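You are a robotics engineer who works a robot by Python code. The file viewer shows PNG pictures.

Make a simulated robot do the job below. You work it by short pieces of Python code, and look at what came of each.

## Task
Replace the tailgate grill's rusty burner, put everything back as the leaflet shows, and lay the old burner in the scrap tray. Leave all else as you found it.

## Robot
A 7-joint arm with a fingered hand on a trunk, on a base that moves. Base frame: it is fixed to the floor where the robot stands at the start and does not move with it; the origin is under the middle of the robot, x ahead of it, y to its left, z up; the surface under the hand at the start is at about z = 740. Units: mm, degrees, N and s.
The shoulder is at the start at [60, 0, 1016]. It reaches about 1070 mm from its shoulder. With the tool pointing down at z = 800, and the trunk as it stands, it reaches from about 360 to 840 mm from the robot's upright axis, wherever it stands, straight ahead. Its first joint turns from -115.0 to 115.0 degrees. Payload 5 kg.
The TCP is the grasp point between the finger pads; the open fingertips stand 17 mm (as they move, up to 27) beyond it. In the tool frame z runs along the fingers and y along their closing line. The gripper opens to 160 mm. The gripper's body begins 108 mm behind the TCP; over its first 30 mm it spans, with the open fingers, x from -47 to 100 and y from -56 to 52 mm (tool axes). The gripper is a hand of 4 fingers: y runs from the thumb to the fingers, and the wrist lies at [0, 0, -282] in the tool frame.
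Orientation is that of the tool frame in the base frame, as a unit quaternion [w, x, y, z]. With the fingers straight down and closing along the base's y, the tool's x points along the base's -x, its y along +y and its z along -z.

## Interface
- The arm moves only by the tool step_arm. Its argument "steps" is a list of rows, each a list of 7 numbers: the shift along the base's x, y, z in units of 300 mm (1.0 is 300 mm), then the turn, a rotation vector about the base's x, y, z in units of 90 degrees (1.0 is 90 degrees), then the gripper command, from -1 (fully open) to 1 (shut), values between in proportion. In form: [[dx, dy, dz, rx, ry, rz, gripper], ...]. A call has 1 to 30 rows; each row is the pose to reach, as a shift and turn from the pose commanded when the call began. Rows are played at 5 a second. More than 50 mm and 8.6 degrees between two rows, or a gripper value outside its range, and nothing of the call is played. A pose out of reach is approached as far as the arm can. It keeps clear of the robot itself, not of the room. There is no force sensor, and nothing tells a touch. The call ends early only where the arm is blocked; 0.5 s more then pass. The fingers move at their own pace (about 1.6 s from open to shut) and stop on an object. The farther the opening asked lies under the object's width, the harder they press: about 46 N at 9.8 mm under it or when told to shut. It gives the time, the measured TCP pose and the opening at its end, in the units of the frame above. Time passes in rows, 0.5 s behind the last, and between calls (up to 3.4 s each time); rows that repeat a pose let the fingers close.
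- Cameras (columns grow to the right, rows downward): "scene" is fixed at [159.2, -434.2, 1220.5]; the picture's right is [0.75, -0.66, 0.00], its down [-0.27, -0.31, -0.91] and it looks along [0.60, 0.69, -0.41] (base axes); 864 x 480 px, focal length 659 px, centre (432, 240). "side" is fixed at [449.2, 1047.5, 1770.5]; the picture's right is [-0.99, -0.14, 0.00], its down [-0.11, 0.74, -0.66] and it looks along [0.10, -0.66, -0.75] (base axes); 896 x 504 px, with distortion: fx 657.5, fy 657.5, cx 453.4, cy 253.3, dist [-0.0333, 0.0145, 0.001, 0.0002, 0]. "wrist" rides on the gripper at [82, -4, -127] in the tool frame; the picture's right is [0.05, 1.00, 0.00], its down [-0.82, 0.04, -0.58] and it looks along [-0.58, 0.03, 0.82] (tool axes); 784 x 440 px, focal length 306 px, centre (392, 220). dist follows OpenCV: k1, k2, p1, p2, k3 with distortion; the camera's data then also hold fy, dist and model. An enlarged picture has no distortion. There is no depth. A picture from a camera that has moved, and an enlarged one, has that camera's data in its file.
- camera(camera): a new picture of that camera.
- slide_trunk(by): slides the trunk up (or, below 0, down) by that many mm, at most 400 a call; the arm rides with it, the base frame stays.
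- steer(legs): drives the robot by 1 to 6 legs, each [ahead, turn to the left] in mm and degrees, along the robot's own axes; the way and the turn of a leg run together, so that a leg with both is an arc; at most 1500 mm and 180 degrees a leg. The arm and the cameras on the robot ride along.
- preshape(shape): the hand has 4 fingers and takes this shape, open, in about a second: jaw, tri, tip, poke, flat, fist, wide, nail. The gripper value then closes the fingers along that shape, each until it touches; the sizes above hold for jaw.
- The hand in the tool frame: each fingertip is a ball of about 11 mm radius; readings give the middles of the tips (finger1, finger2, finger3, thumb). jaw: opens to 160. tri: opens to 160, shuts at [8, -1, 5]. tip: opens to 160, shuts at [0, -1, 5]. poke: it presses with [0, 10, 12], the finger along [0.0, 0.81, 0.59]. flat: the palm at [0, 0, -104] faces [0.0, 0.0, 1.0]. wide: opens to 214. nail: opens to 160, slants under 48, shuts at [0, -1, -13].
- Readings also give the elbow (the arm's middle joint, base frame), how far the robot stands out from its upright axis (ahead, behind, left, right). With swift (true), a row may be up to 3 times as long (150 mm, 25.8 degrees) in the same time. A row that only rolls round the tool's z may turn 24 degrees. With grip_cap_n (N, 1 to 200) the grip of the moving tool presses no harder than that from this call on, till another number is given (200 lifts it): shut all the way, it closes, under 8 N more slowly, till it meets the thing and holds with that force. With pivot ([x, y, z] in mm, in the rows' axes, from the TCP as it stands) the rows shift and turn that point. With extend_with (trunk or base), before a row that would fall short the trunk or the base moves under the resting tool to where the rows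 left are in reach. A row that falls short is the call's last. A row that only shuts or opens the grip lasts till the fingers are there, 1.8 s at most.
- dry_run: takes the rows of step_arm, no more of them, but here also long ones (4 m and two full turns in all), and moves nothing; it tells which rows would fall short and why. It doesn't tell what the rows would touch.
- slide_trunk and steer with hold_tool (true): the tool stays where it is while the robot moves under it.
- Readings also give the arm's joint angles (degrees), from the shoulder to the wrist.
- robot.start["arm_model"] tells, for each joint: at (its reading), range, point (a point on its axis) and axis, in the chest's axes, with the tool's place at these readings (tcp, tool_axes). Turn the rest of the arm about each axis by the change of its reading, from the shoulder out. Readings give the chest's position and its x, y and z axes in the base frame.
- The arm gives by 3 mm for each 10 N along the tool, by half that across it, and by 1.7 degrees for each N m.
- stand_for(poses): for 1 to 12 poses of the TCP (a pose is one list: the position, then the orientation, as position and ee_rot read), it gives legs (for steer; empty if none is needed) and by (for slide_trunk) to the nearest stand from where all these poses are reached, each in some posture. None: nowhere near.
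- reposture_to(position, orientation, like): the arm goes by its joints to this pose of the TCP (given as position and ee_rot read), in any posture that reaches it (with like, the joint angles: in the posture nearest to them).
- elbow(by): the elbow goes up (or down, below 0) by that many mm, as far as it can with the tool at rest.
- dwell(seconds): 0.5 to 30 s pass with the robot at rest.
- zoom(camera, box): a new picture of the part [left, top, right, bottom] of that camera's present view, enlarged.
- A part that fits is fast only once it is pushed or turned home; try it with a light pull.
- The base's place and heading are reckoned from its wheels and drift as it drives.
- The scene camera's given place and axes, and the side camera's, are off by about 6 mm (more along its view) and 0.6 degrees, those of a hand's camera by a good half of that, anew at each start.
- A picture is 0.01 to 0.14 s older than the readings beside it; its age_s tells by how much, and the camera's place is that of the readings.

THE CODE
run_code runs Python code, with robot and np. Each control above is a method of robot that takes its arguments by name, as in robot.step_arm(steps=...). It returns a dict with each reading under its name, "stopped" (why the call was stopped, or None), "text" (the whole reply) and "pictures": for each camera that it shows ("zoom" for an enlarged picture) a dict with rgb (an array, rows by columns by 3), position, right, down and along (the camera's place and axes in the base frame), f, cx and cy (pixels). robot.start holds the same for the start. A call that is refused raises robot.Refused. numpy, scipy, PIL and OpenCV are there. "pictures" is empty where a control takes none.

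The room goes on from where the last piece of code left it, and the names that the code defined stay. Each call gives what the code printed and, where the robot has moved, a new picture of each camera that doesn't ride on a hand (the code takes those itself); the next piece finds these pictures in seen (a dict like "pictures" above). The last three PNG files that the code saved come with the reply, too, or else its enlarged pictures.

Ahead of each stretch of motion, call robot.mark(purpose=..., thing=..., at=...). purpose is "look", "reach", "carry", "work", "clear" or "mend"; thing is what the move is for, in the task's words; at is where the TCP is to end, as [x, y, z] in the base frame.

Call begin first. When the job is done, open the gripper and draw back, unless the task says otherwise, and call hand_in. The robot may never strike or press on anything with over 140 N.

Request:
begin()

```text
The code runs in /workdir/runs/start0.
t: 0.0
position: [535.8, -99.3, 986.5]
ee_rot: [0.0, 0.0, 1.0, 0.0]
gripper_width: 159.9
shape: jaw
fingertips: [[30.0, 90.3, 7.6], [0.0, 89.7, 7.1], [-29.7, 90.6, 7.0], [0.2, -91.6, 3.5]]
joint angles: [13.7, 10.6, 2.0, 103.0, -22.6, 78.5, -123.8]
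elbow: [167.2, -25.5, 1391.5]
trunk travel left (down, up): [-625.0, 365.0]
robot x, y, heading: [-1.5, -1.3, -0.1]
stands out: [600.0, 302.0, 345.0, 345.0]
chest position: [0.1, -0.4, 1016.2]
chest axes: [[1.0, 0.0, 0.0], [0.0, 1.0, 0.0], [0.0, 0.0, 1.0]]
at 0 s; pictures: scene, side
```

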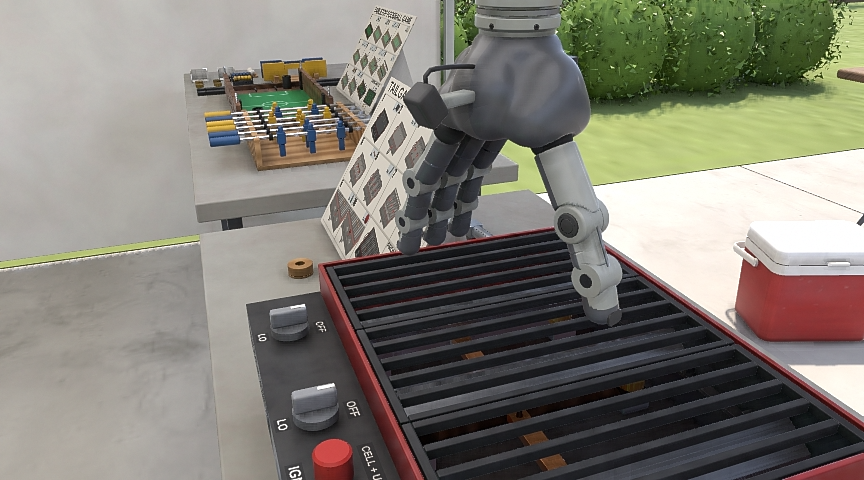

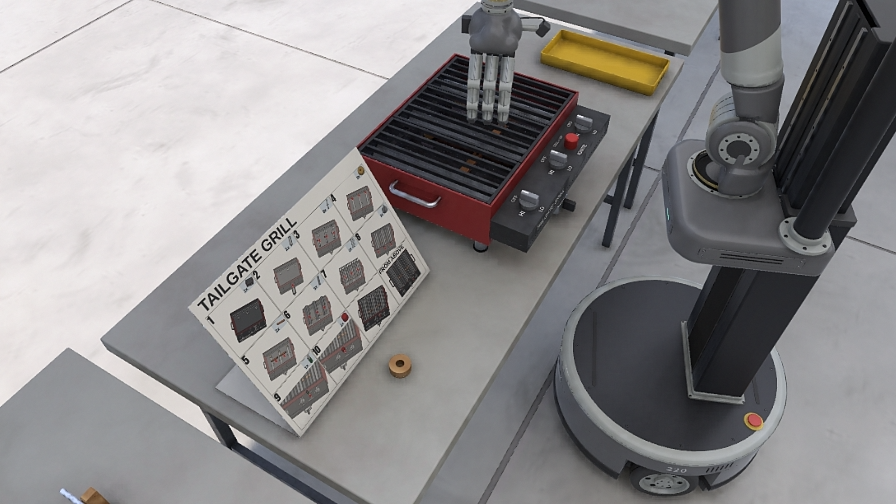

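```python
print(robot.start.keys())
for k,v in robot.start.items():
    if k!='pictures': print(k, v)
from PIL import Image
import os
def save(p,name):
    Image.fromarray(p['rgb']).save(name)
r=robot.zoom(camera='side', box=[180,140,440,440]); save(r['pictures']['zoom'],'a.png'); print(r['pictures']['zoom']['rgb'].shape)
r=robot.zoom(camera='side', box=[340,20,680,270]); save(r['pictures']['zoom'],'b.png')
r=robot.camera(camera='wrist'); save(r['pictures']['wrist'],'c.png')
print({k:v for k,v in r['pictures']['wrist'].items() if k!='rgb'})
```

```text
dict_keys(['stopped', 'text', 't', 'position', 'ee_rot', 'gripper_width', 'shape', 'fingertips', 'joint angles', 'elbow', 'trunk travel left (down, up)', 'robot x, y, heading', 'stands out', 'chest position', 'chest axes', 'pictures', 'arm_model'])
stopped None
text t: 0.0
position: [535.8, -99.3, 986.5]
ee_rot: [0.0, 0.0, 1.0, 0.0]
gripper_width: 159.9
shape: jaw
fingertips: [[30.0, 90.3, 7.6], [0.0, 89.7, 7.1], [-29.7, 90.6, 7.0], [0.2, -91.6, 3.5]]
joint angles: [13.7, 10.6, 2.0, 103.0, -22.6, 78.5, -123.8]
elbow: [167.2, -25.5, 1391.5]
trunk travel left (down, up): [-625.0, 365.0]
robot x, y, heading: [-1.5, -1.3, -0.1]
stands out: [600.0, 302.0, 345.0, 345.0]
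chest position: [0.1, -0.4, 1016.2]
chest axes: [[1.0, 0.0, 0.0], [0.0, 1.0, 0.0], [0.0, 0.0, 1.0]]
t 0.0
position [535.8, -99.3, 986.5]
ee_rot [0.0, 0.0, 1.0, 0.0]
gripper_width 159.9
shape jaw
fingertips [[30.0, 90.3, 7.6], [0.0, 89.7, 7.1], [-29.7, 90.6, 7.0], [0.2, -91.6, 3.5]]
joint angles [13.7, 10.6, 2.0, 103.0, -22.6, 78.5, -123.8]
elbow [167.2, -25.5, 1391.5]
trunk travel left (down, up) [-625.0, 365.0]
robot x, y, heading [-1.5, -1.3, -0.1]
stands out [600.0, 302.0, 345.0, 345.0]
chest position [0.1, -0.4, 1016.2]
chest axes [[1.0, 0.0, 0.0], [0.0, 1.0, 0.0], [0.0, 0.0, 1.0]]
arm_model {'at': [13.69, 10.6, 2.03, 102.98, -22.62, 78.48, -123.75], 'range': [[-112.0, 112.0], [-18.0, 155.0], [-147.0, 147.0], [2.0, 147.0], [-164.0, 164.0], [-164.0, 164.0], [-172.0, 172.0]], 'point': [[60.0, 0.0, -99.9], [60.0, 0.0, 0.1], [80.7, -5.1, 114.2], [167.1, -24.7, 373.1], [295.5, -51.2, 359.0], [535.6, -100.2, 252.2], [535.6, -100.2, 182.2]], 'axis': [[0.0, 0.0, -1.0], [0.2367, 0.9716, 0.0], [0.1786, -0.0435, 0.983], [0.2027, 0.9792, 0.0065], [0.8981, -0.1832, -0.3998], [0.4812, 0.72, -0.5], [0.0001, 0.0002, -1.0]], 'slides': [False, False, False, False, False, False, False], 'tcp': [535.7, -100.1, -29.6], 'tool_axes': [[-1.0, 0.0001, -0.0001], [0.0001, 1.0, 0.0002], [0.0001, 0.0002, -1.0]]}
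(506, 896, 3)
{'position': array([ 455. , -103.9, 1112.2]), 'right': array([-5.010e-02,  9.988e-01, -7.000e-04]), 'down': array([0.8153, 0.0414, 0.5776]), 'along': array([ 0.5769,  0.0284, -0.8163]), 'f': 306.5, 'cx': 392.0, 'cy': 220.0, 'age_s': 0.018}
at 0 s; pictures: a.png, b.png, c.png
```

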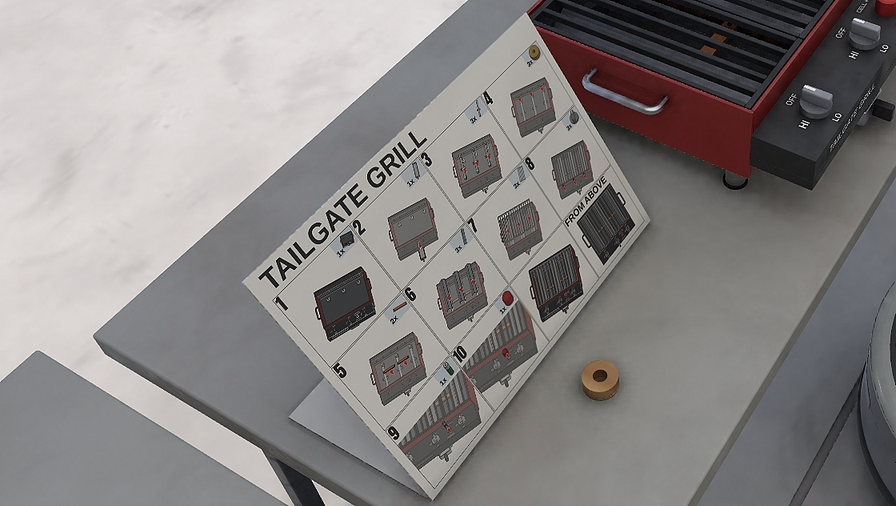

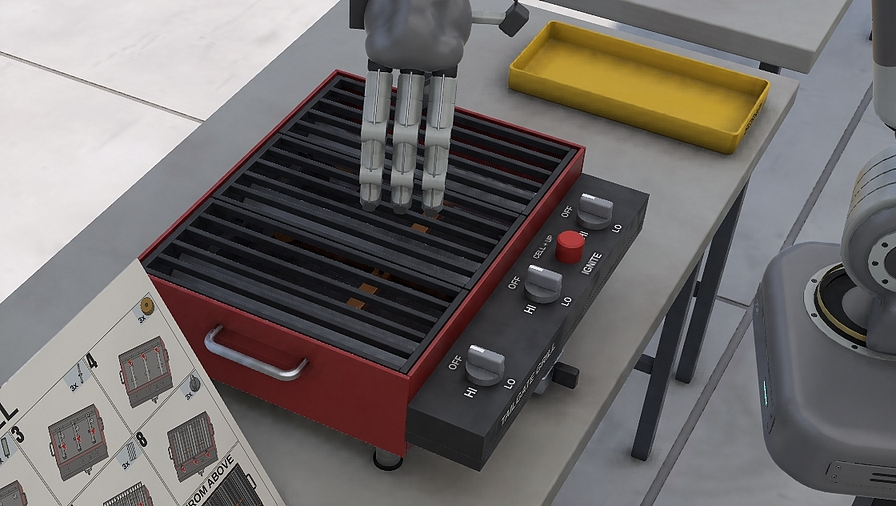

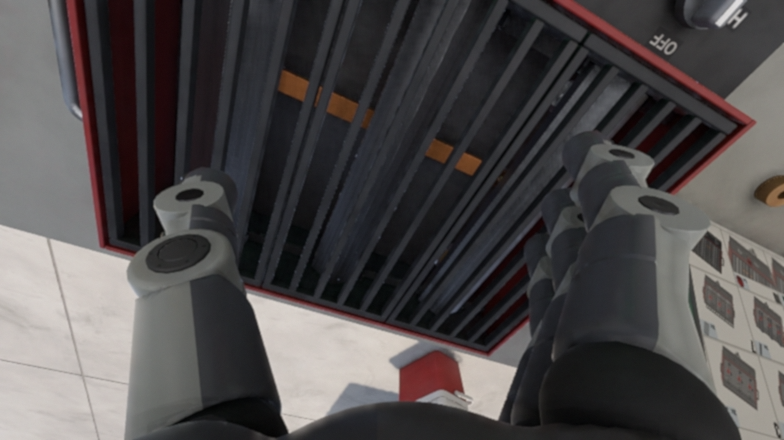

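```python
r=robot.zoom(camera='side', box=[200,250,350,335]); save(r['pictures']['zoom'],'a.png')
r=robot.zoom(camera='side', box=[270,155,420,260]); save(r['pictures']['zoom'],'b.png')
r=robot.zoom(camera='side', box=[230,330,380,420]); save(r['pictures']['zoom'],'c.png')
print({k:v for k,v in r['pictures']['zoom'].items() if k!='rgb'})
```

```text
{'position': array([ 449.2, 1047.5, 1770.5]), 'right': array([-0.9895, -0.1443,  0.    ]), 'down': array([-0.1081,  0.7414, -0.6623]), 'along': array([ 0.0955, -0.6554, -0.7493]), 'f': 3664.4, 'cx': 1278.5, 'cy': -427.9, 'age_s': 0.029}
at 0 s; pictures: a.png, b.png, c.png
```

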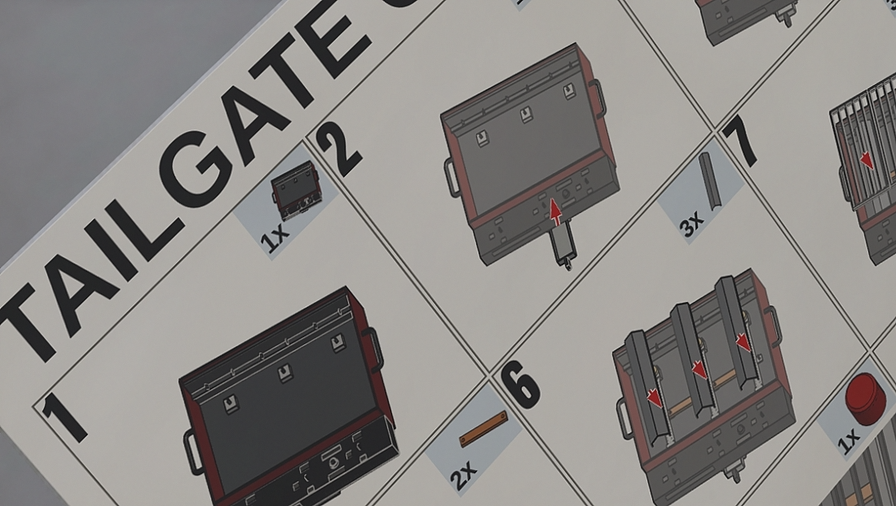

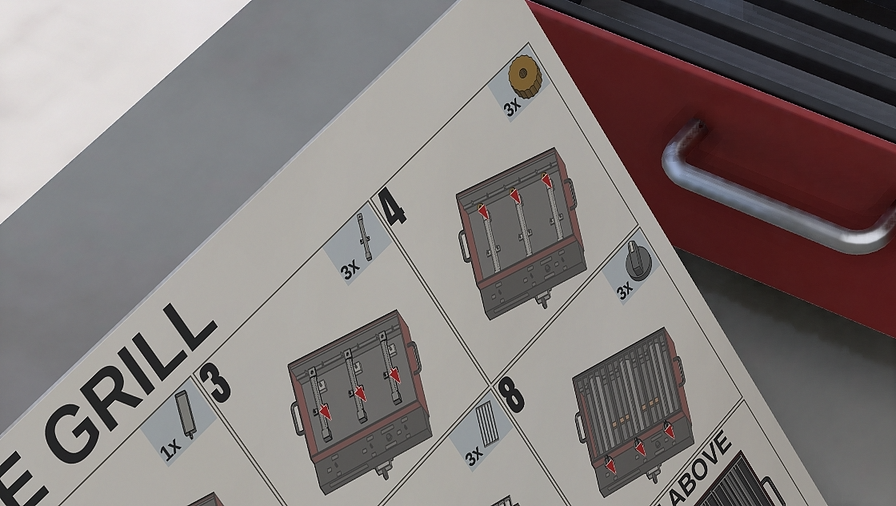

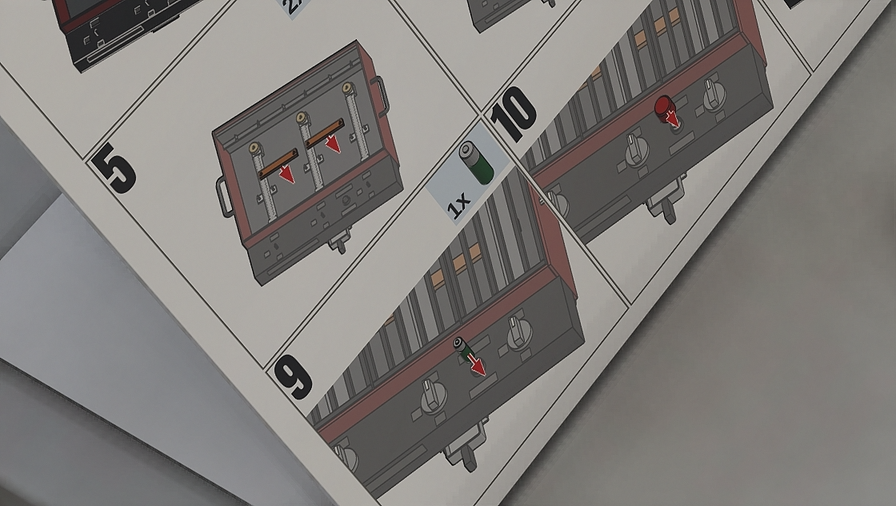

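```python
r=robot.zoom(camera='side', box=[300,240,440,335]); save(r['pictures']['zoom'],'a.png')
r=robot.zoom(camera='scene', box=[300,60,540,280]); save(r['pictures']['zoom'],'b.png')
r=robot.zoom(camera='scene', box=[420,180,560,260]); save(r['pictures']['zoom'],'c.png')
```

```text
at 0 s; pictures: a.png, b.png, c.png
```

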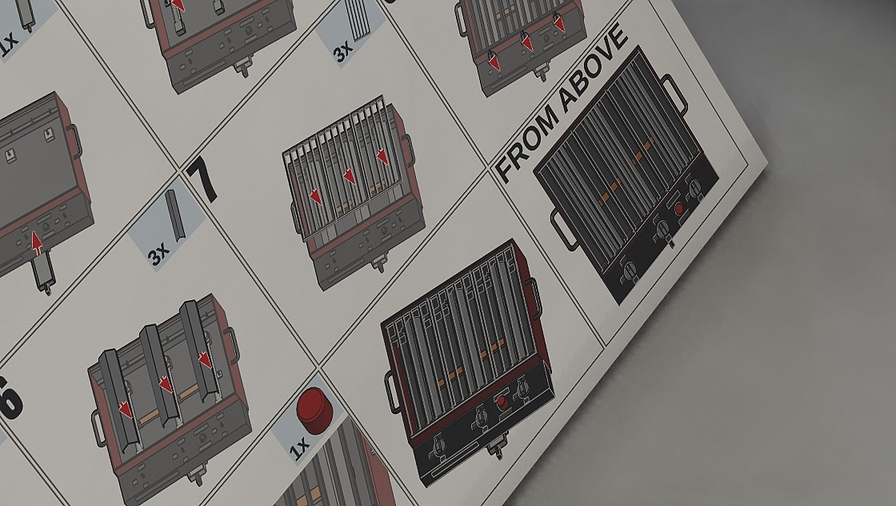

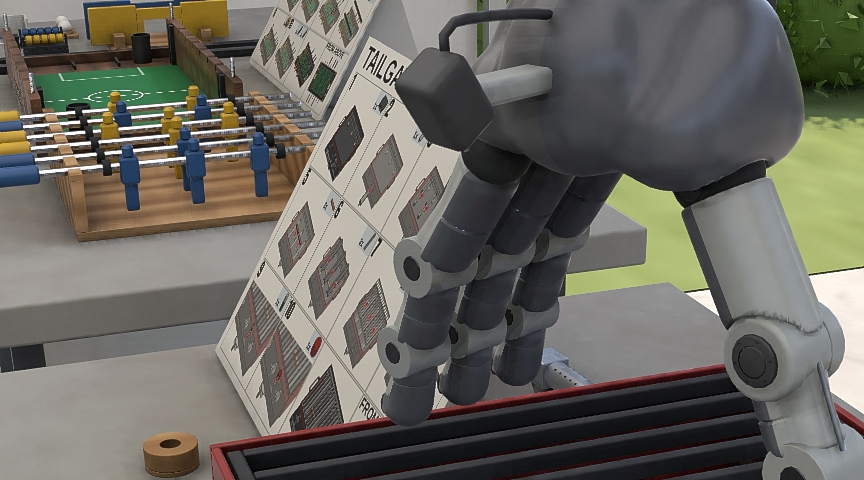

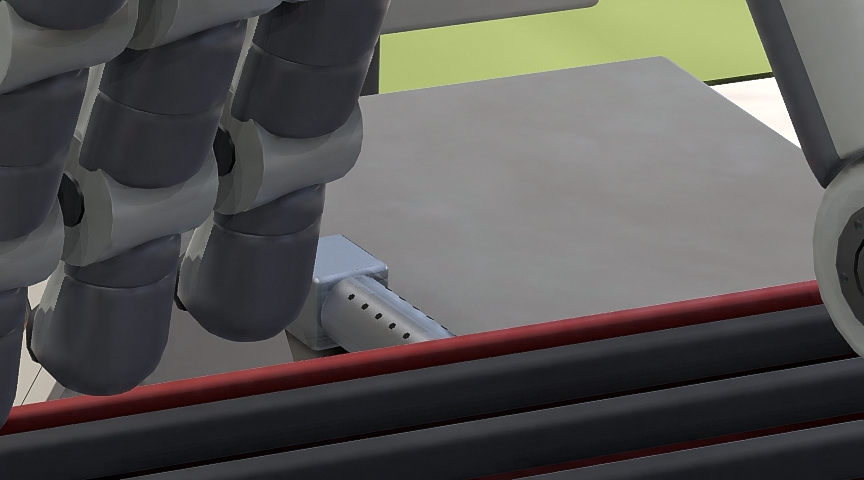

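```python
import cv2
from scipy.spatial.transform import Rotation as Rot
np.set_printoptions(precision=1, suppress=True, linewidth=150)
def ray(p,u,v):
    if 'dist' in p and p.get('dist') is not None:
        K=np.array([[p['f'],0,p['cx']],[0,p.get('fy',p['f']),p['cy']],[0,0,1]])
        x,y=cv2.undistortPoints(np.array([[[u,v]]],float),K,np.array(p['dist'],float))[0,0]
    else:
        x=(u-p['cx'])/p['f']; y=(v-p['cy'])/p['f']
    d=np.array(p['along'])+x*np.array(p['right'])+y*np.array(p['down'])
    return np.array(p['position'],float), d/np.linalg.norm(d)
def onz(p,u,v,z):
    o,d=ray(p,u,v); return o+d*(z-o[2])/d[2]
def tri(*obs):
    A=np.zeros((3,3));b=np.zeros(3);R=[]
    for p,u,v in obs:
        o,d=ray(p,u,v);M=np.eye(3)-np.outer(d,d);A+=M;b+=M@o;R.append((o,M))
    X=np.linalg.solve(A,b)
    return X,[round(float(np.linalg.norm(M@(X-o))),1) for o,M in R]
def proj(p,X):
    X=np.atleast_2d(np.array(X,float))-np.array(p['position'])
    x=X@np.array(p['right'])/(X@np.array(p['along']));y=X@np.array(p['down'])/(X@np.array(p['along']))
    if 'dist' in p and p.get('dist') is not None:
        k1,k2,p1,p2,k3=p['dist'];r2=x*x+y*y;s=1+k1*r2+k2*r2**2+k3*r2**3
        x,y=x*s+2*p1*x*y+p2*(r2+2*x*x),y*s+p1*(r2+2*y*y)+2*p2*x*y
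    return np.c_[p['cx']+p['f']*x,p['cy']+p.get('fy',p['f'])*y]
P={}
def zoom(cam,box,name,key=None):
    p=robot.zoom(camera=cam,box=box)['pictures']['zoom']; save(p,name+'.png'); P[key or name]=p; return p
def cam(c,name,key=None):
    p=robot.camera(camera=c)['pictures'][c]; save(p,name+'.png'); P[key or name]=p; return p
S0=robot.start['pictures']['scene']; D0=robot.start['pictures']['side']; W0=robot.camera(camera='wrist')['pictures']['wrist']
print({k:v for k,v in D0.items() if k!='rgb'})
print({k:v for k,v in S0.items() if k!='rgb'})
zoom('scene',[230,210,630,432],'s1')
zoom('scene',[464,220,864,480],'s2')
zoom('side',[350,45,620,200],'d1')
```

```text
{'position': array([ 449.2, 1047.5, 1770.5]), 'right': array([-1. , -0.1,  0. ]), 'down': array([-0.1,  0.7, -0.7]), 'along': array([ 0.1, -0.7, -0.7]), 'f': 657.5, 'cx': 453.4, 'cy': 253.3, 'fy': 657.5, 'dist': array([-0.,  0.,  0.,  0.,  0.]), 'model': 'radial', 'age_s': 0.029}
{'position': array([ 159.2, -434.2, 1220.5]), 'right': array([ 0.8, -0.7,  0. ]), 'down': array([-0.3, -0.3, -0.9]), 'along': array([ 0.6,  0.7, -0.4]), 'f': 659.4, 'cx': 432.0, 'cy': 240.0, 'age_s': 0.027}
at 0 s; pictures: s1.png, s2.png, d1.png
```

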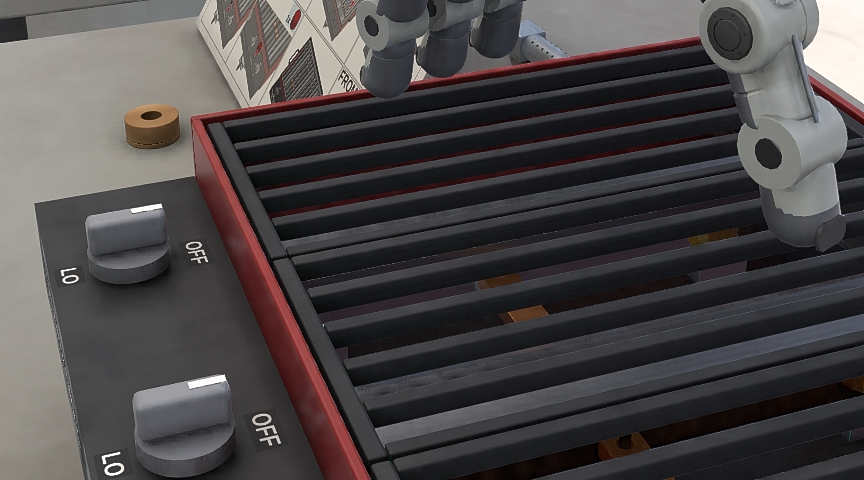

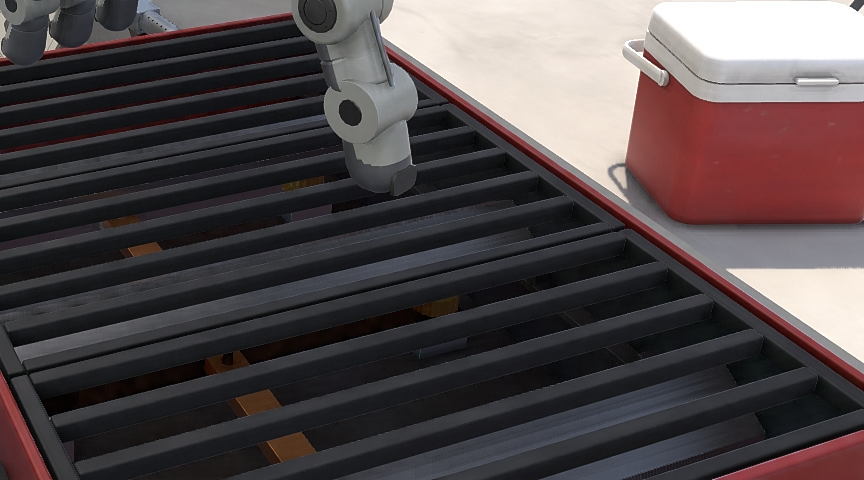

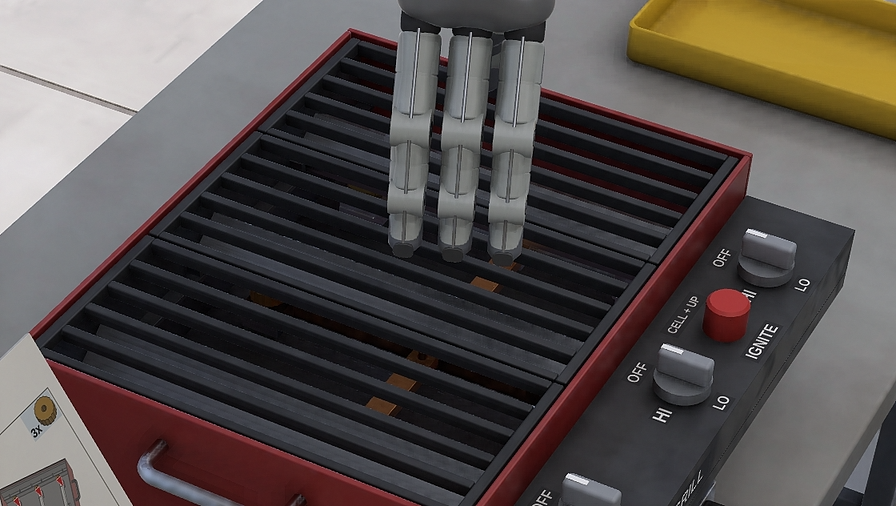

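```python
np.set_printoptions(precision=2, suppress=True, linewidth=150)
zoom('side',[400,140,600,260],'d2')
zoom('wrist',[392,0,784,220],'w1')
zoom('wrist',[60,100,520,370],'w2')
```

```text
at 0 s; pictures: d2.png, w1.png, w2.png
```

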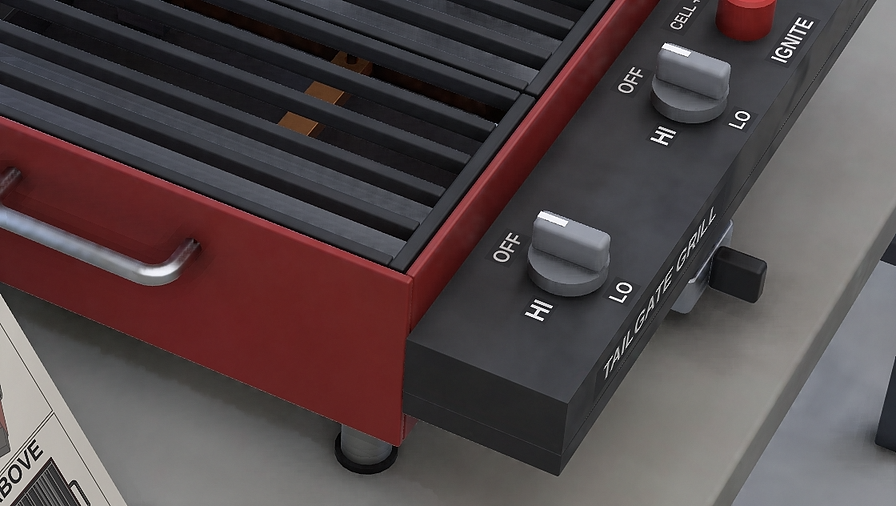

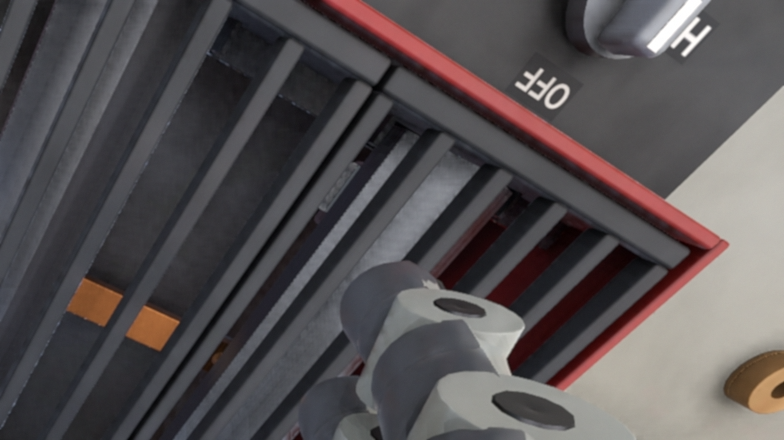

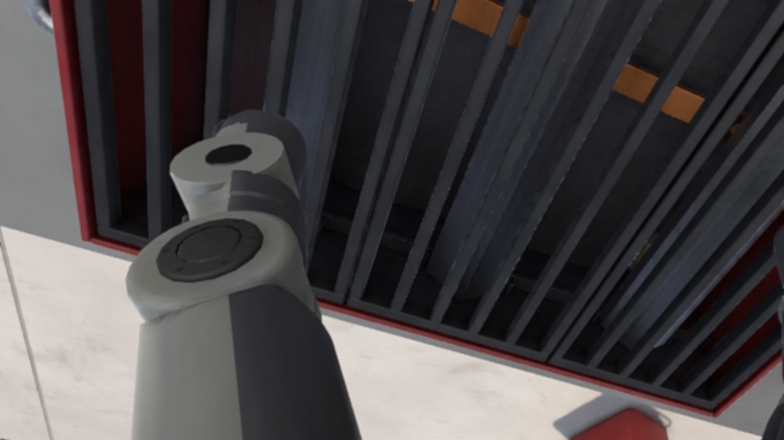

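```python
FL=tri((P['s1'],191.5,117.5),(P['d2'],413,278),(P['w1'],728,243)); print('FL',FL)
print('FL s,w',tri((P['s1'],191.5,117.5),(P['w1'],728,243)))
print('FL d,w',tri((P['d2'],413,278),(P['w1'],728,243)))
print('BR',tri((P['d1'],350,29),(P['w2'],82,239)))
print('BL',tri((P['w2'],716,416),(P['d1'],32,334)))
z=FL[0][2]
for n,p,u,v in [('FR d',P['d1'],752,154),('BR d',P['d1'],350,29),('BR w',P['w2'],82,239),('BL w',P['w2'],716,416),('FL w',P['w1'],728,243),('FL d',P['d2'],413,278),('FL s',P['s1'],191.5,117.5)]:
    print(n,onz(p,u,v,z))
print('nut',tri((P['s1'],151,115),(D0,399.5,363.5)))
print('seam L front',tri((P['s1'],279,259),(P['d2'],528,92),(P['w1'],385,78)))
print('seam R front',tri((P['s1'],380,461),(P['d1'],649,262)))
print('seam R back',tri((P['s2'],622,227),(P['d1'],260,131),(P['w2'],346,302)))
print('seam L back',tri((P['s2'],441,102),(P['d1'],150,236),(P['w2'],548,361)))
print('table corners', [onz(D0,u,v,740) for u,v in [(101,342),(684,57),(480,0),(412,504),(340,504)]])
print('tray',[onz(D0,u,v,765) for u,v in [(541,53),(560,30),(671,60),(655,90)]])
print('leaflet',[onz(D0,u,v,740) for u,v in [(301,437),(431,271),(216,389)]])
print('leaflet top',tri((D0,188,308),(S0,392,77)))
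```

```text
FL (array([506.93, 152.99, 894.37]), [3.6, 1.5, 4.0])
FL s,w (array([513.6 , 168.58, 883.43]), [1.2, 1.2])
FL d,w (array([507.74, 153.75, 896.99]), [2.0, 2.0])
BR (array([ 651.23, -363.53,  895.61]), [0.5, 0.5])
BL (array([797.7 ,  30.54, 903.84]), [0.6, 0.6])
FR d [ 348.86 -246.43  894.37]
BR d [ 651.26 -364.54  894.37]
BR w [ 652.94 -365.83  894.37]
BL w [812.18  36.61 894.37]
FL w [510.47 157.09 894.37]
FL d [505.92 151.54 894.37]
FL s [501.86 147.04 894.37]
nut (array([636.29, 431.38, 748.43]), [1.3, 1.3])
seam L front (array([464.55,  14.67, 890.09]), [4.0, 2.3, 3.5])
seam R front (array([ 412.1 , -119.7 ,  888.08]), [2.2, 2.2])
seam R back (array([ 699.74, -230.36,  890.39]), [2.8, 2.9, 3.4])
seam L back (array([750.48, -97.26, 891.85]), [1.5, 1.4, 2.3])
table corners [array([1205.56,  462.2 ,  740.  ]), array([  34.4 , -693.77,  740.  ]), array([ 652.46, -936.71,  740.  ]), array([569.15, 674.88, 740.  ]), array([681.02, 691.48, 740.  ])]
tray [array([ 442.26, -610.88,  765.  ]), array([ 393.84, -744.09,  765.  ]), array([  81.91, -630.21,  765.  ]), array([ 134.96, -476.86,  765.  ])]
leaflet [array([774.83, 591.17, 740.  ]), array([618.86, 200.5 , 740.  ]), array([951.6, 525.2, 740. ])]
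leaflet top (array([915.87, 535.71, 999.89]), [0.7, 0.7])
at 0 s; pictures: none, as the robot has not moved
```

```python
TH=np.radians(-21.4)
U=np.array([np.cos(TH),np.sin(TH),0]);V=np.array([-np.sin(TH),np.cos(TH),0]);Z=np.array([0,0,1.])
def G(u,v,z): return u*U+v*V+z*Z
def g(X): X=np.array(X,float); return np.array([X@U,X@V,X[2]])
def rect(p,z,ur,vr,s=3,name=None,grid=20):
    # picture: up = +u, left = +v
    us=np.arange(ur[1],ur[0],-1/s);vs=np.arange(vr[1],vr[0],-1/s)
    vv,uu=np.meshgrid(vs,us)
    X=uu.reshape(-1,1)*U+vv.reshape(-1,1)*V+z*Z
    q=proj(p,X).reshape(uu.shape+(2,)).astype(np.float32)
    im=cv2.remap(p['rgb'],q[...,0],q[...,1],cv2.INTER_CUBIC)
    im=(255*(im/255.)**0.65).astype(np.uint8)
    if grid:
        for u in range(int(np.ceil(ur[0]/grid))*grid,int(ur[1]),grid):
            y=int(round((ur[1]-u)*s)); cv2.line(im,(0,y),(12,y),(0,255,0),1); cv2.putText(im,str(u),(14,y+4),0,0.38,(0,255,0),1)
        for v in range(int(np.ceil(vr[0]/grid))*grid,int(vr[1]),grid):
            x=int(round((vr[1]-v)*s)); cv2.line(im,(x,0),(x,12),(0,255,0),1); cv2.putText(im,str(v),(x-12,24),0,0.38,(0,255,0),1)
    if name: Image.fromarray(im).save(name+'.png')
    return im
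rect(W0,891,(400,760),(-120,350),2.5,'a')
zoom('scene',[540,230,684,330],'b')
zoom('scene',[370,175,514,265],'c')
print(g(onz(S0,475,228,765)),g(onz(S0,488,236,760)))
```

```text
[743.36 634.15 765.  ] [755.27 604.63 760.  ]
at 0 s; pictures: a.png, b.png, c.png
```

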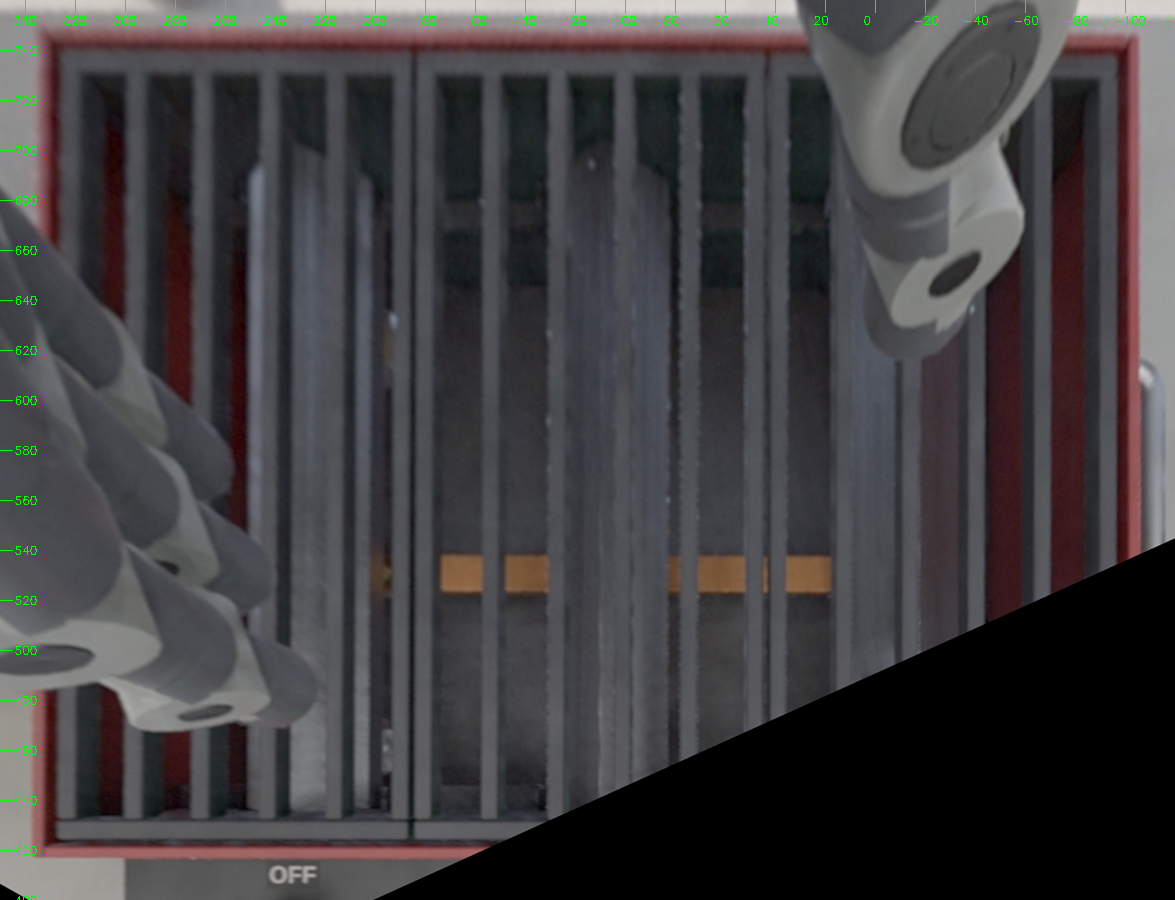

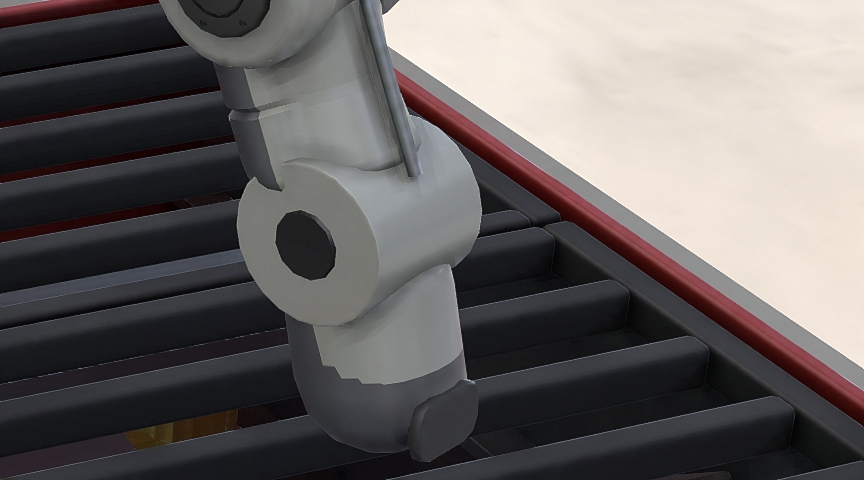

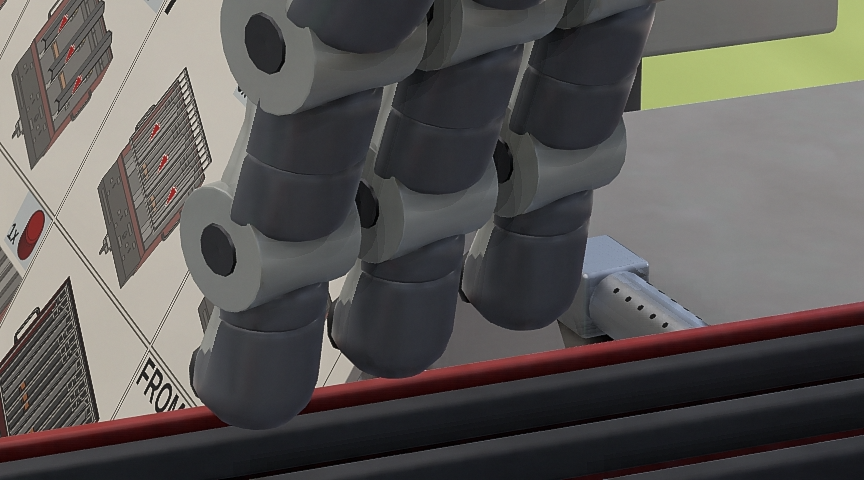

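```python
from scipy.spatial.transform import Slerp
def q2R(q): return Rot.from_quat([q[1],q[2],q[3],q[0]])
def R2q(R):
    x,y,z,w=R.as_quat(); return [float(w),float(x),float(y),float(z)]
R0=q2R([0,0,1,0])
def RG(yaw=0,tu=0,tv=0):
    # tool down, aligned with the grill, yaw about z; then tilts about the grill's u and v axes
    return Rot.from_rotvec(V*np.radians(tv))*Rot.from_rotvec(U*np.radians(tu))*Rot.from_rotvec(Z*(TH+np.radians(yaw)))*R0
ST=dict(p=np.array([535.8,-99.7,986.5]),R=R0,w=160.0,last=robot.start,full=160.)
LOG=[]
def gv(w): return float(np.clip(1-2*w/ST['full'],-1,1))
def show(r):
    p=np.array(r['position']);R=q2R(r['ee_rot'])
    e=(R*ST['R'].inv()).as_rotvec(degrees=True)
    print('t',r['t'],'uvz',g(p),'err',g(p-ST['p']),'rot err',g(e),'w',r['gripper_width'],'stop',r['stopped'])
    print('   joints',r['joint angles'],'tips',r['fingertips'])
def play(poses,quiet=False,**kw):
    # poses: list of (p,R,w)
    r=None
    for i in range(0,len(poses),30):
        ch=poses[i:i+30]
        rows=[[*map(float,(p-ST['p'])/300),*map(float,(R*ST['R'].inv()).as_rotvec(degrees=True)/90),gv(w)] for p,R,w in ch]
        r=robot.step_arm(steps=rows,**kw)
        ST['p'],ST['R'],ST['w']=ch[-1]; ST['last']=r; LOG.append(r)
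        if r['stopped']:
            print('STOPPED',r['text']); show(r)
            ST['p']=np.array(r['position'],float);ST['R']=q2R(r['ee_rot']); 
            raise RuntimeError('stopped')
    if not quiet: show(r)
    return r
def plan(wps,vmax=42,wmax=7.5,acc=14,blend=25,vend=None,start=None):
    # wps: list of (p,R,w[,vmax on the leg to it]); smooth rows from the commanded pose
    p0,Rs,w0=start or (ST['p'],ST['R'],ST['w'])
    pts=[(np.array(p0,float),Rs,w0,vmax)]
    for a in wps:
        pts.append((pts[-1][0] if a[0] is None else np.array(a[0],float),pts[-1][1] if a[1] is None else a[1],pts[-1][2] if a[2] is None else a[2],a[3] if len(a)>3 else vmax))
    Pp=[pts[0][0]];Q=[pts[0][1].as_quat()];W=[pts[0][2]];VM=[pts[1][3]];corner=[]
    for a,b in zip(pts[:-1],pts[1:]):
        ang=np.degrees((b[1]*a[1].inv()).magnitude());L=max(np.linalg.norm(b[0]-a[0]),ang*vmax/wmax,1)
        n=int(np.ceil(L/0.5));s=np.arange(1,n+1)/n
        qs=Slerp([0,1],Rot.concatenate([a[1],b[1]]))(s).as_quat()
        for k in range(n):
            q=qs[k] if qs[k]@Q[-1]>0 else -qs[k]
            Pp.append(a[0]+(b[0]-a[0])*s[k]);Q.append(q);W.append(a[2]+(b[2]-a[2])*s[k]);VM.append(b[3])
        corner.append((len(Pp)-1,n))
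    Pp=np.array(Pp);Q=np.array(Q);W=np.array(W,float);VM=np.array(VM,float)
    for (c,n1),(c2,n2) in zip(corner[:-1],corner[1:]):
        m=int(min(blend*2,n1*0.5,n2*0.5))
        if m<2: continue
        t=np.linspace(0,1,2*m+1)[:,None]
        for A in (Pp,Q):
            A[c-m:c+m+1]=(1-t)**2*A[c-m]+2*t*(1-t)*A[c]+t*t*A[c+m]
    N=len(Pp);v=VM.copy();v[0]=min(v[0],acc*0.5);v[-1]=min(v[-1],vend or acc*0.3)
    for i in range(1,N): v[i]=min(v[i],np.sqrt(v[i-1]**2+acc))
    for i in range(N-2,-1,-1): v[i]=min(v[i],np.sqrt(v[i+1]**2+acc))
    T=np.r_[0,np.cumsum(0.5/((v[1:]+v[:-1])/2))];n=int(np.ceil(T[-1]))
    idx=np.interp(np.arange(1,n+1)/n*T[-1],T,np.arange(N))
    out=[]
    for x in idx:
        i=min(int(x),N-2);f=x-i
        out.append((Pp[i]*(1-f)+Pp[i+1]*f,Rot.from_quat(Q[i]*(1-f)+Q[i+1]*f),W[i]*(1-f)+W[i+1]*f))
    return out
def go(wps,kw={},**k): return play(plan(wps,**k),**kw)
def grip(w,**kw): return play([(ST['p'],ST['R'],w)],**kw)
def mark(purpose,thing,at): robot.mark(purpose=purpose,thing=thing,at=[float(x) for x in at])
def tips(r=None):
    r=r or ST['last'];return np.array([g(np.array(r['position'])+q2R(r['ee_rot']).apply(t)) for t in r['fingertips']])
mark('reach','middle grate',G(581,114,903))
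r=go([(G(581,114,935),RG(),82)])
print(tips())
W1=cam('wrist','a','W1')
rect(W1,891,(400,760),(-120,350),2.5,'b')
```

```text
t 1.7 uvz [581.38 112.92 933.  ] err [ 0.38 -1.08 -2.  ] rot err [-0.23 -0.04 -0.03] w 97.9 stop None
   joints [11.1, 19.8, -0.5, 98.5, -20.2, 72.5, -100.3] tips [[29.7, 54.3, 6.0], [-0.2, 54.0, 6.0], [-30.1, 54.5, 5.3], [0.4, -66.6, 5.0]]
[[551.71 167.21 926.76]
 [581.61 166.89 926.79]
 [611.51 167.38 927.51]
 [580.95  46.3  928.26]]
at 2 s; pictures: scene, side, a.png, b.png
```

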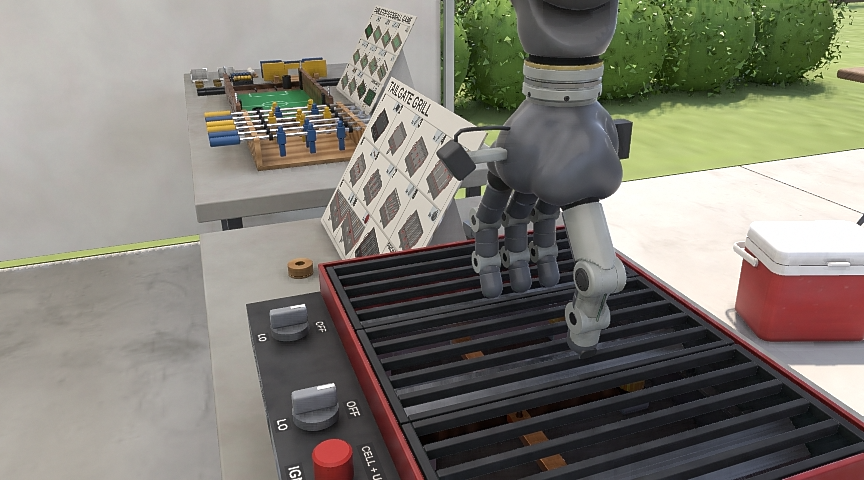

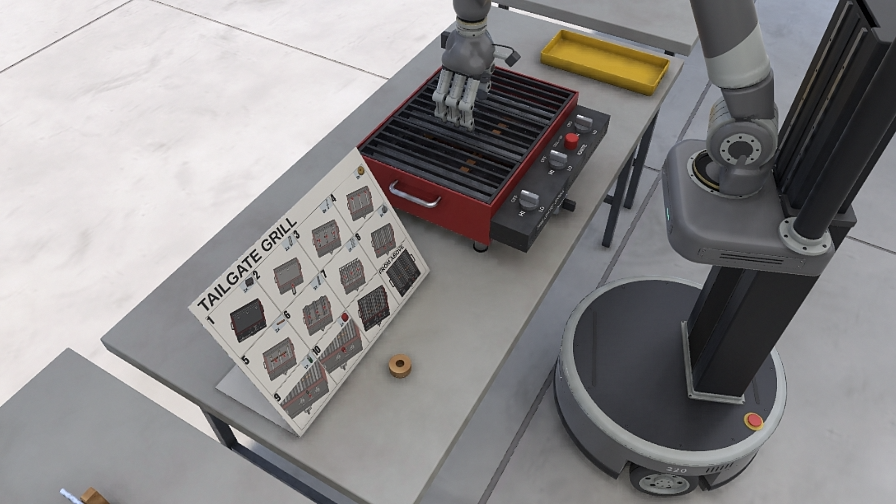

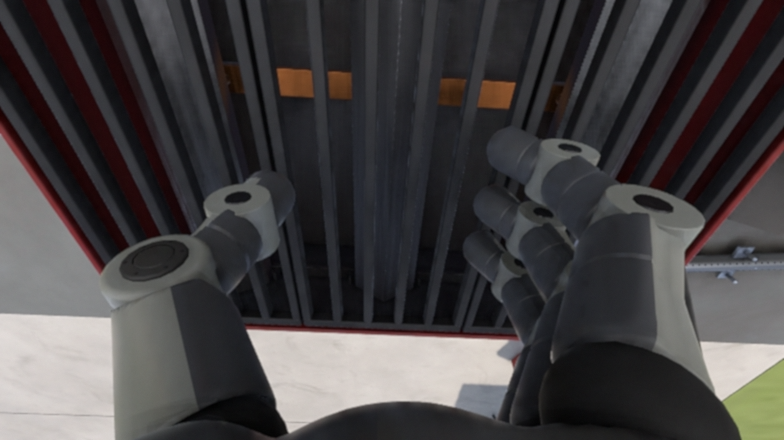

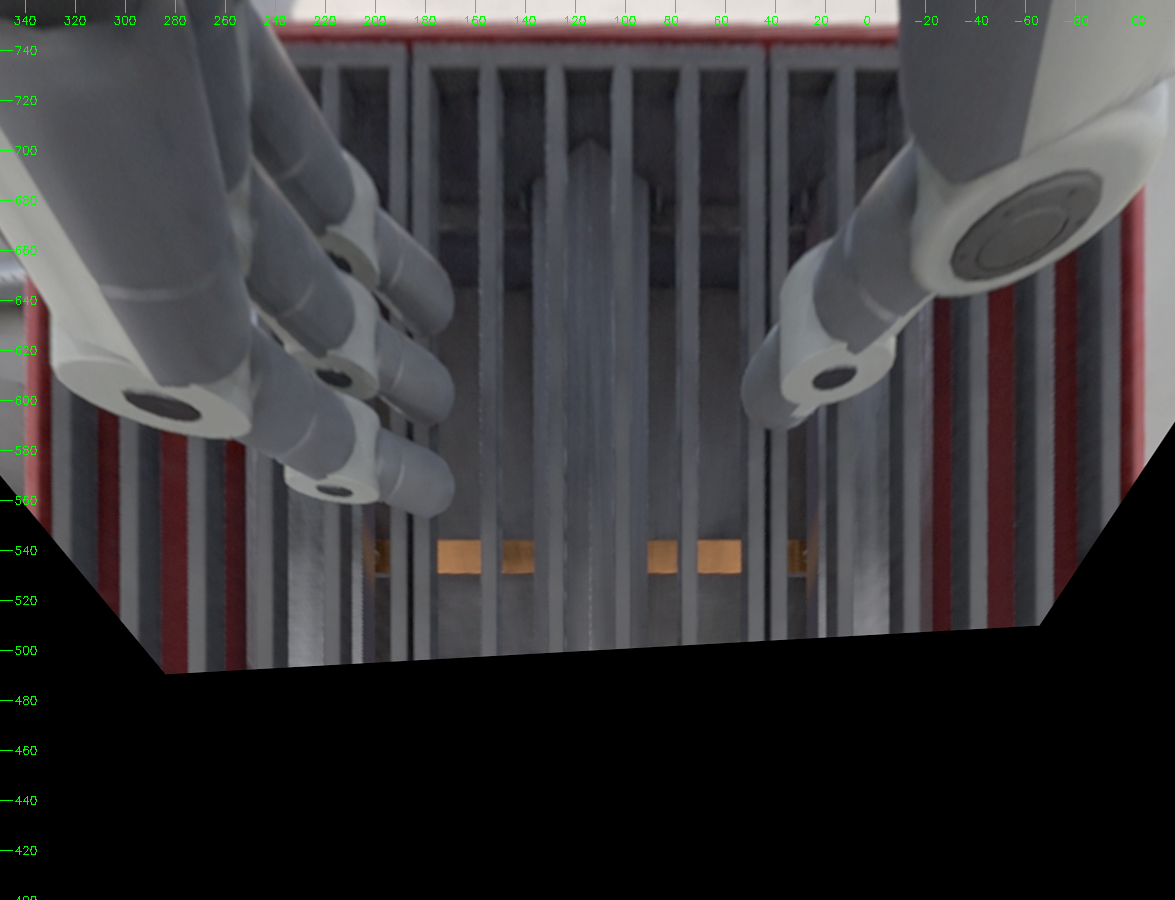

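```python
r=robot.camera(camera='wrist'); print(r['text']); W1=r['pictures']['wrist']; P['W1']=W1
print({k:v for k,v in W1.items() if k!='rgb'})
def prof(p,z,u0,u1,v0,v1,s=5):
    im=rect(p,z,(u0,u1),(v0,v1),s,None,0).astype(float).mean(2).mean(0); return im
import matplotlib; matplotlib.use('Agg'); import matplotlib.pyplot as plt
fig,ax=plt.subplots(2,1,figsize=(14,7))
vs=np.arange(260,-40,-0.2)
ax[0].plot(vs,prof(W0,891,555,560,-40,260));ax[0].plot(vs,prof(W1,891,513,522,-40,260));ax[0].grid();ax[0].set_xticks(range(-40,260,10))
ax[1].plot(vs,prof(W0,891,705,725,-40,260));ax[1].plot(vs,prof(W1,891,705,725,-40,260));ax[1].grid();ax[1].set_xticks(range(-40,260,10))
plt.tight_layout();plt.savefig('a.png');plt.close()
zoom('scene',[455,210,655,370],'b')
zoom('wrist',[584,180,784,330],'c')
```

```text
taken
{'position': array([ 506.4,  -79.7, 1059.6]), 'right': array([ 0.31,  0.95, -0.  ]), 'down': array([ 0.77, -0.25,  0.58]), 'along': array([ 0.55, -0.18, -0.81]), 'f': 306.5, 'cx': 392.0, 'cy': 220.0, 'age_s': 0.041}
Traceback (most recent call last):
  File "code9", line 5, in <module>
    import matplotlib; matplotlib.use('Agg'); import matplotlib.pyplot as plt
    ^^^^^^^^^^^^^^^^^
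ModuleNotFoundError: No module named 'matplotlib'
at 2 s; pictures: none, as the robot has not moved
```

```python
print(r.keys())
np.set_printoptions(precision=3, suppress=True, linewidth=150)
print(W1['right'],W1['down'],W1['along'])
np.set_printoptions(precision=1, suppress=True, linewidth=150)
a=rect(W0,891,(680,760),(20,200),6,None,10);b=rect(W1,891,(680,760),(20,200),6,None,10)
Image.fromarray(np.vstack([a,b])).save('a.png')
zoom('scene',[455,210,655,370],'b')
zoom('wrist',[584,180,784,330],'c')
```

```text
dict_keys(['stopped', 'text', 'taken', 'pictures'])
[ 0.312  0.95  -0.003] [ 0.773 -0.252  0.582] [ 0.552 -0.184 -0.813]
at 2 s; pictures: a.png, b.png, c.png
```

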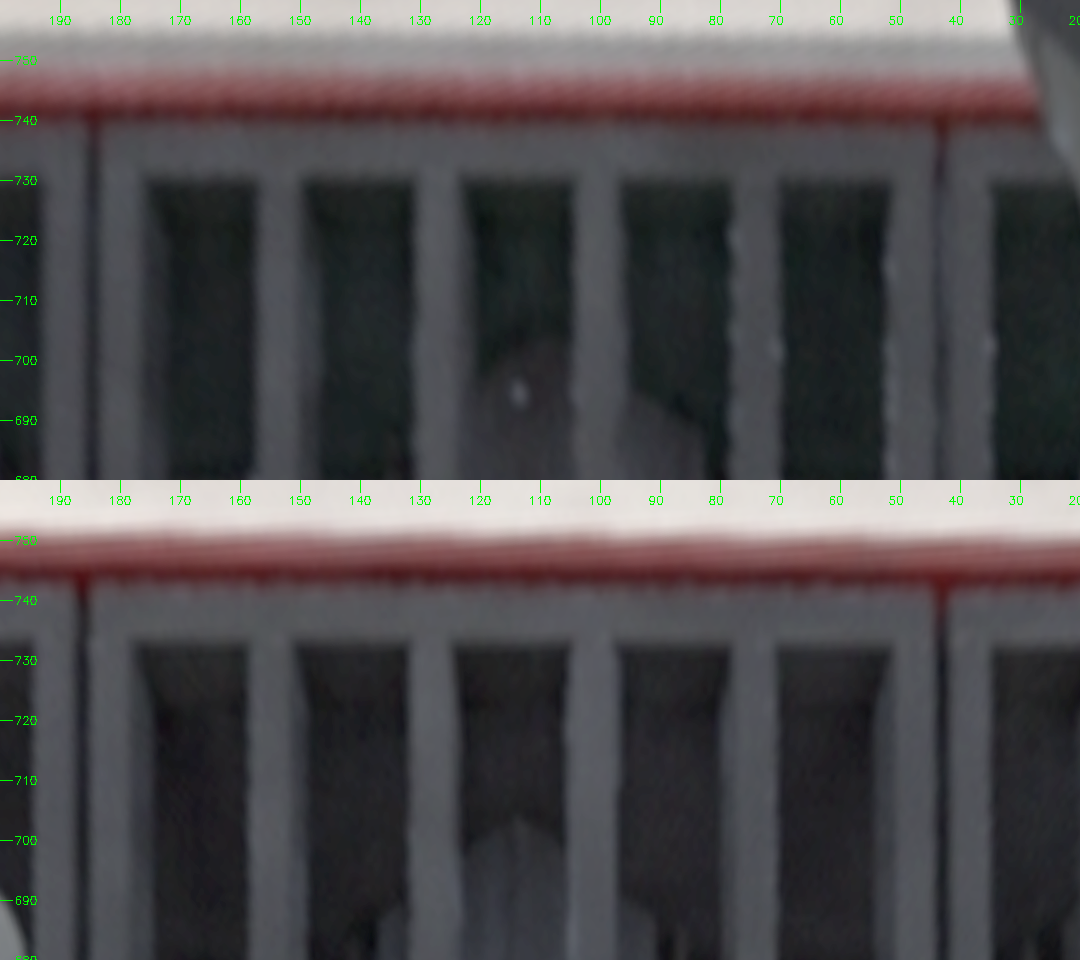

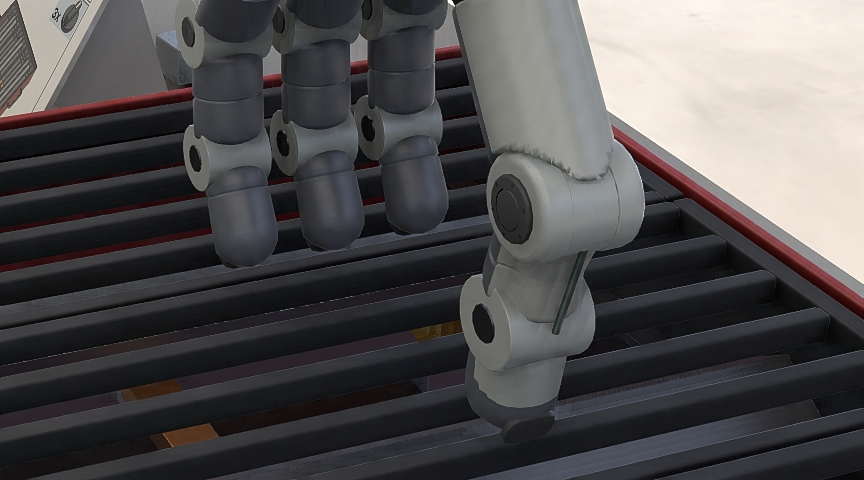

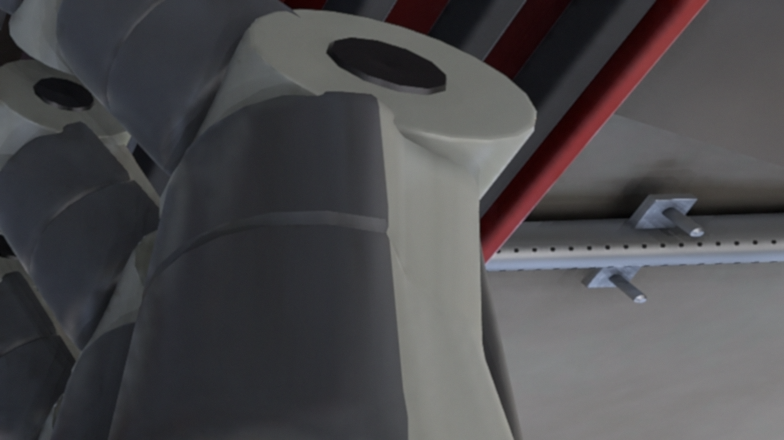

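```python
r=go([(G(581,115.5,902),RG(),81,15)])
print(tips())
W2=cam('wrist','a','W2')
zoom('scene',[455,240,655,400],'b')
zoom('side',[410,80,560,165],'c')
```

```text
t 3.0 uvz [581.9 113.7 907.8] err [ 0.9 -1.8  5.8] rot err [-0.4 -0.5  0.2] w 79.8 stop None
   joints [10.9, 21.3, -0.4, 100.4, -19.0, 68.0, -98.4] tips [[30.6, 49.8, 6.2], [-0.1, 50.1, 5.6], [-29.7, 50.3, 5.8], [-0.1, -53.2, 4.5]]
[[551.2 163.3 901. ]
 [581.9 163.7 901.9]
 [611.5 164.  902. ]
 [582.3  60.4 903.6]]
at 3 s; pictures: scene, side, a.png, b.png, c.png
```

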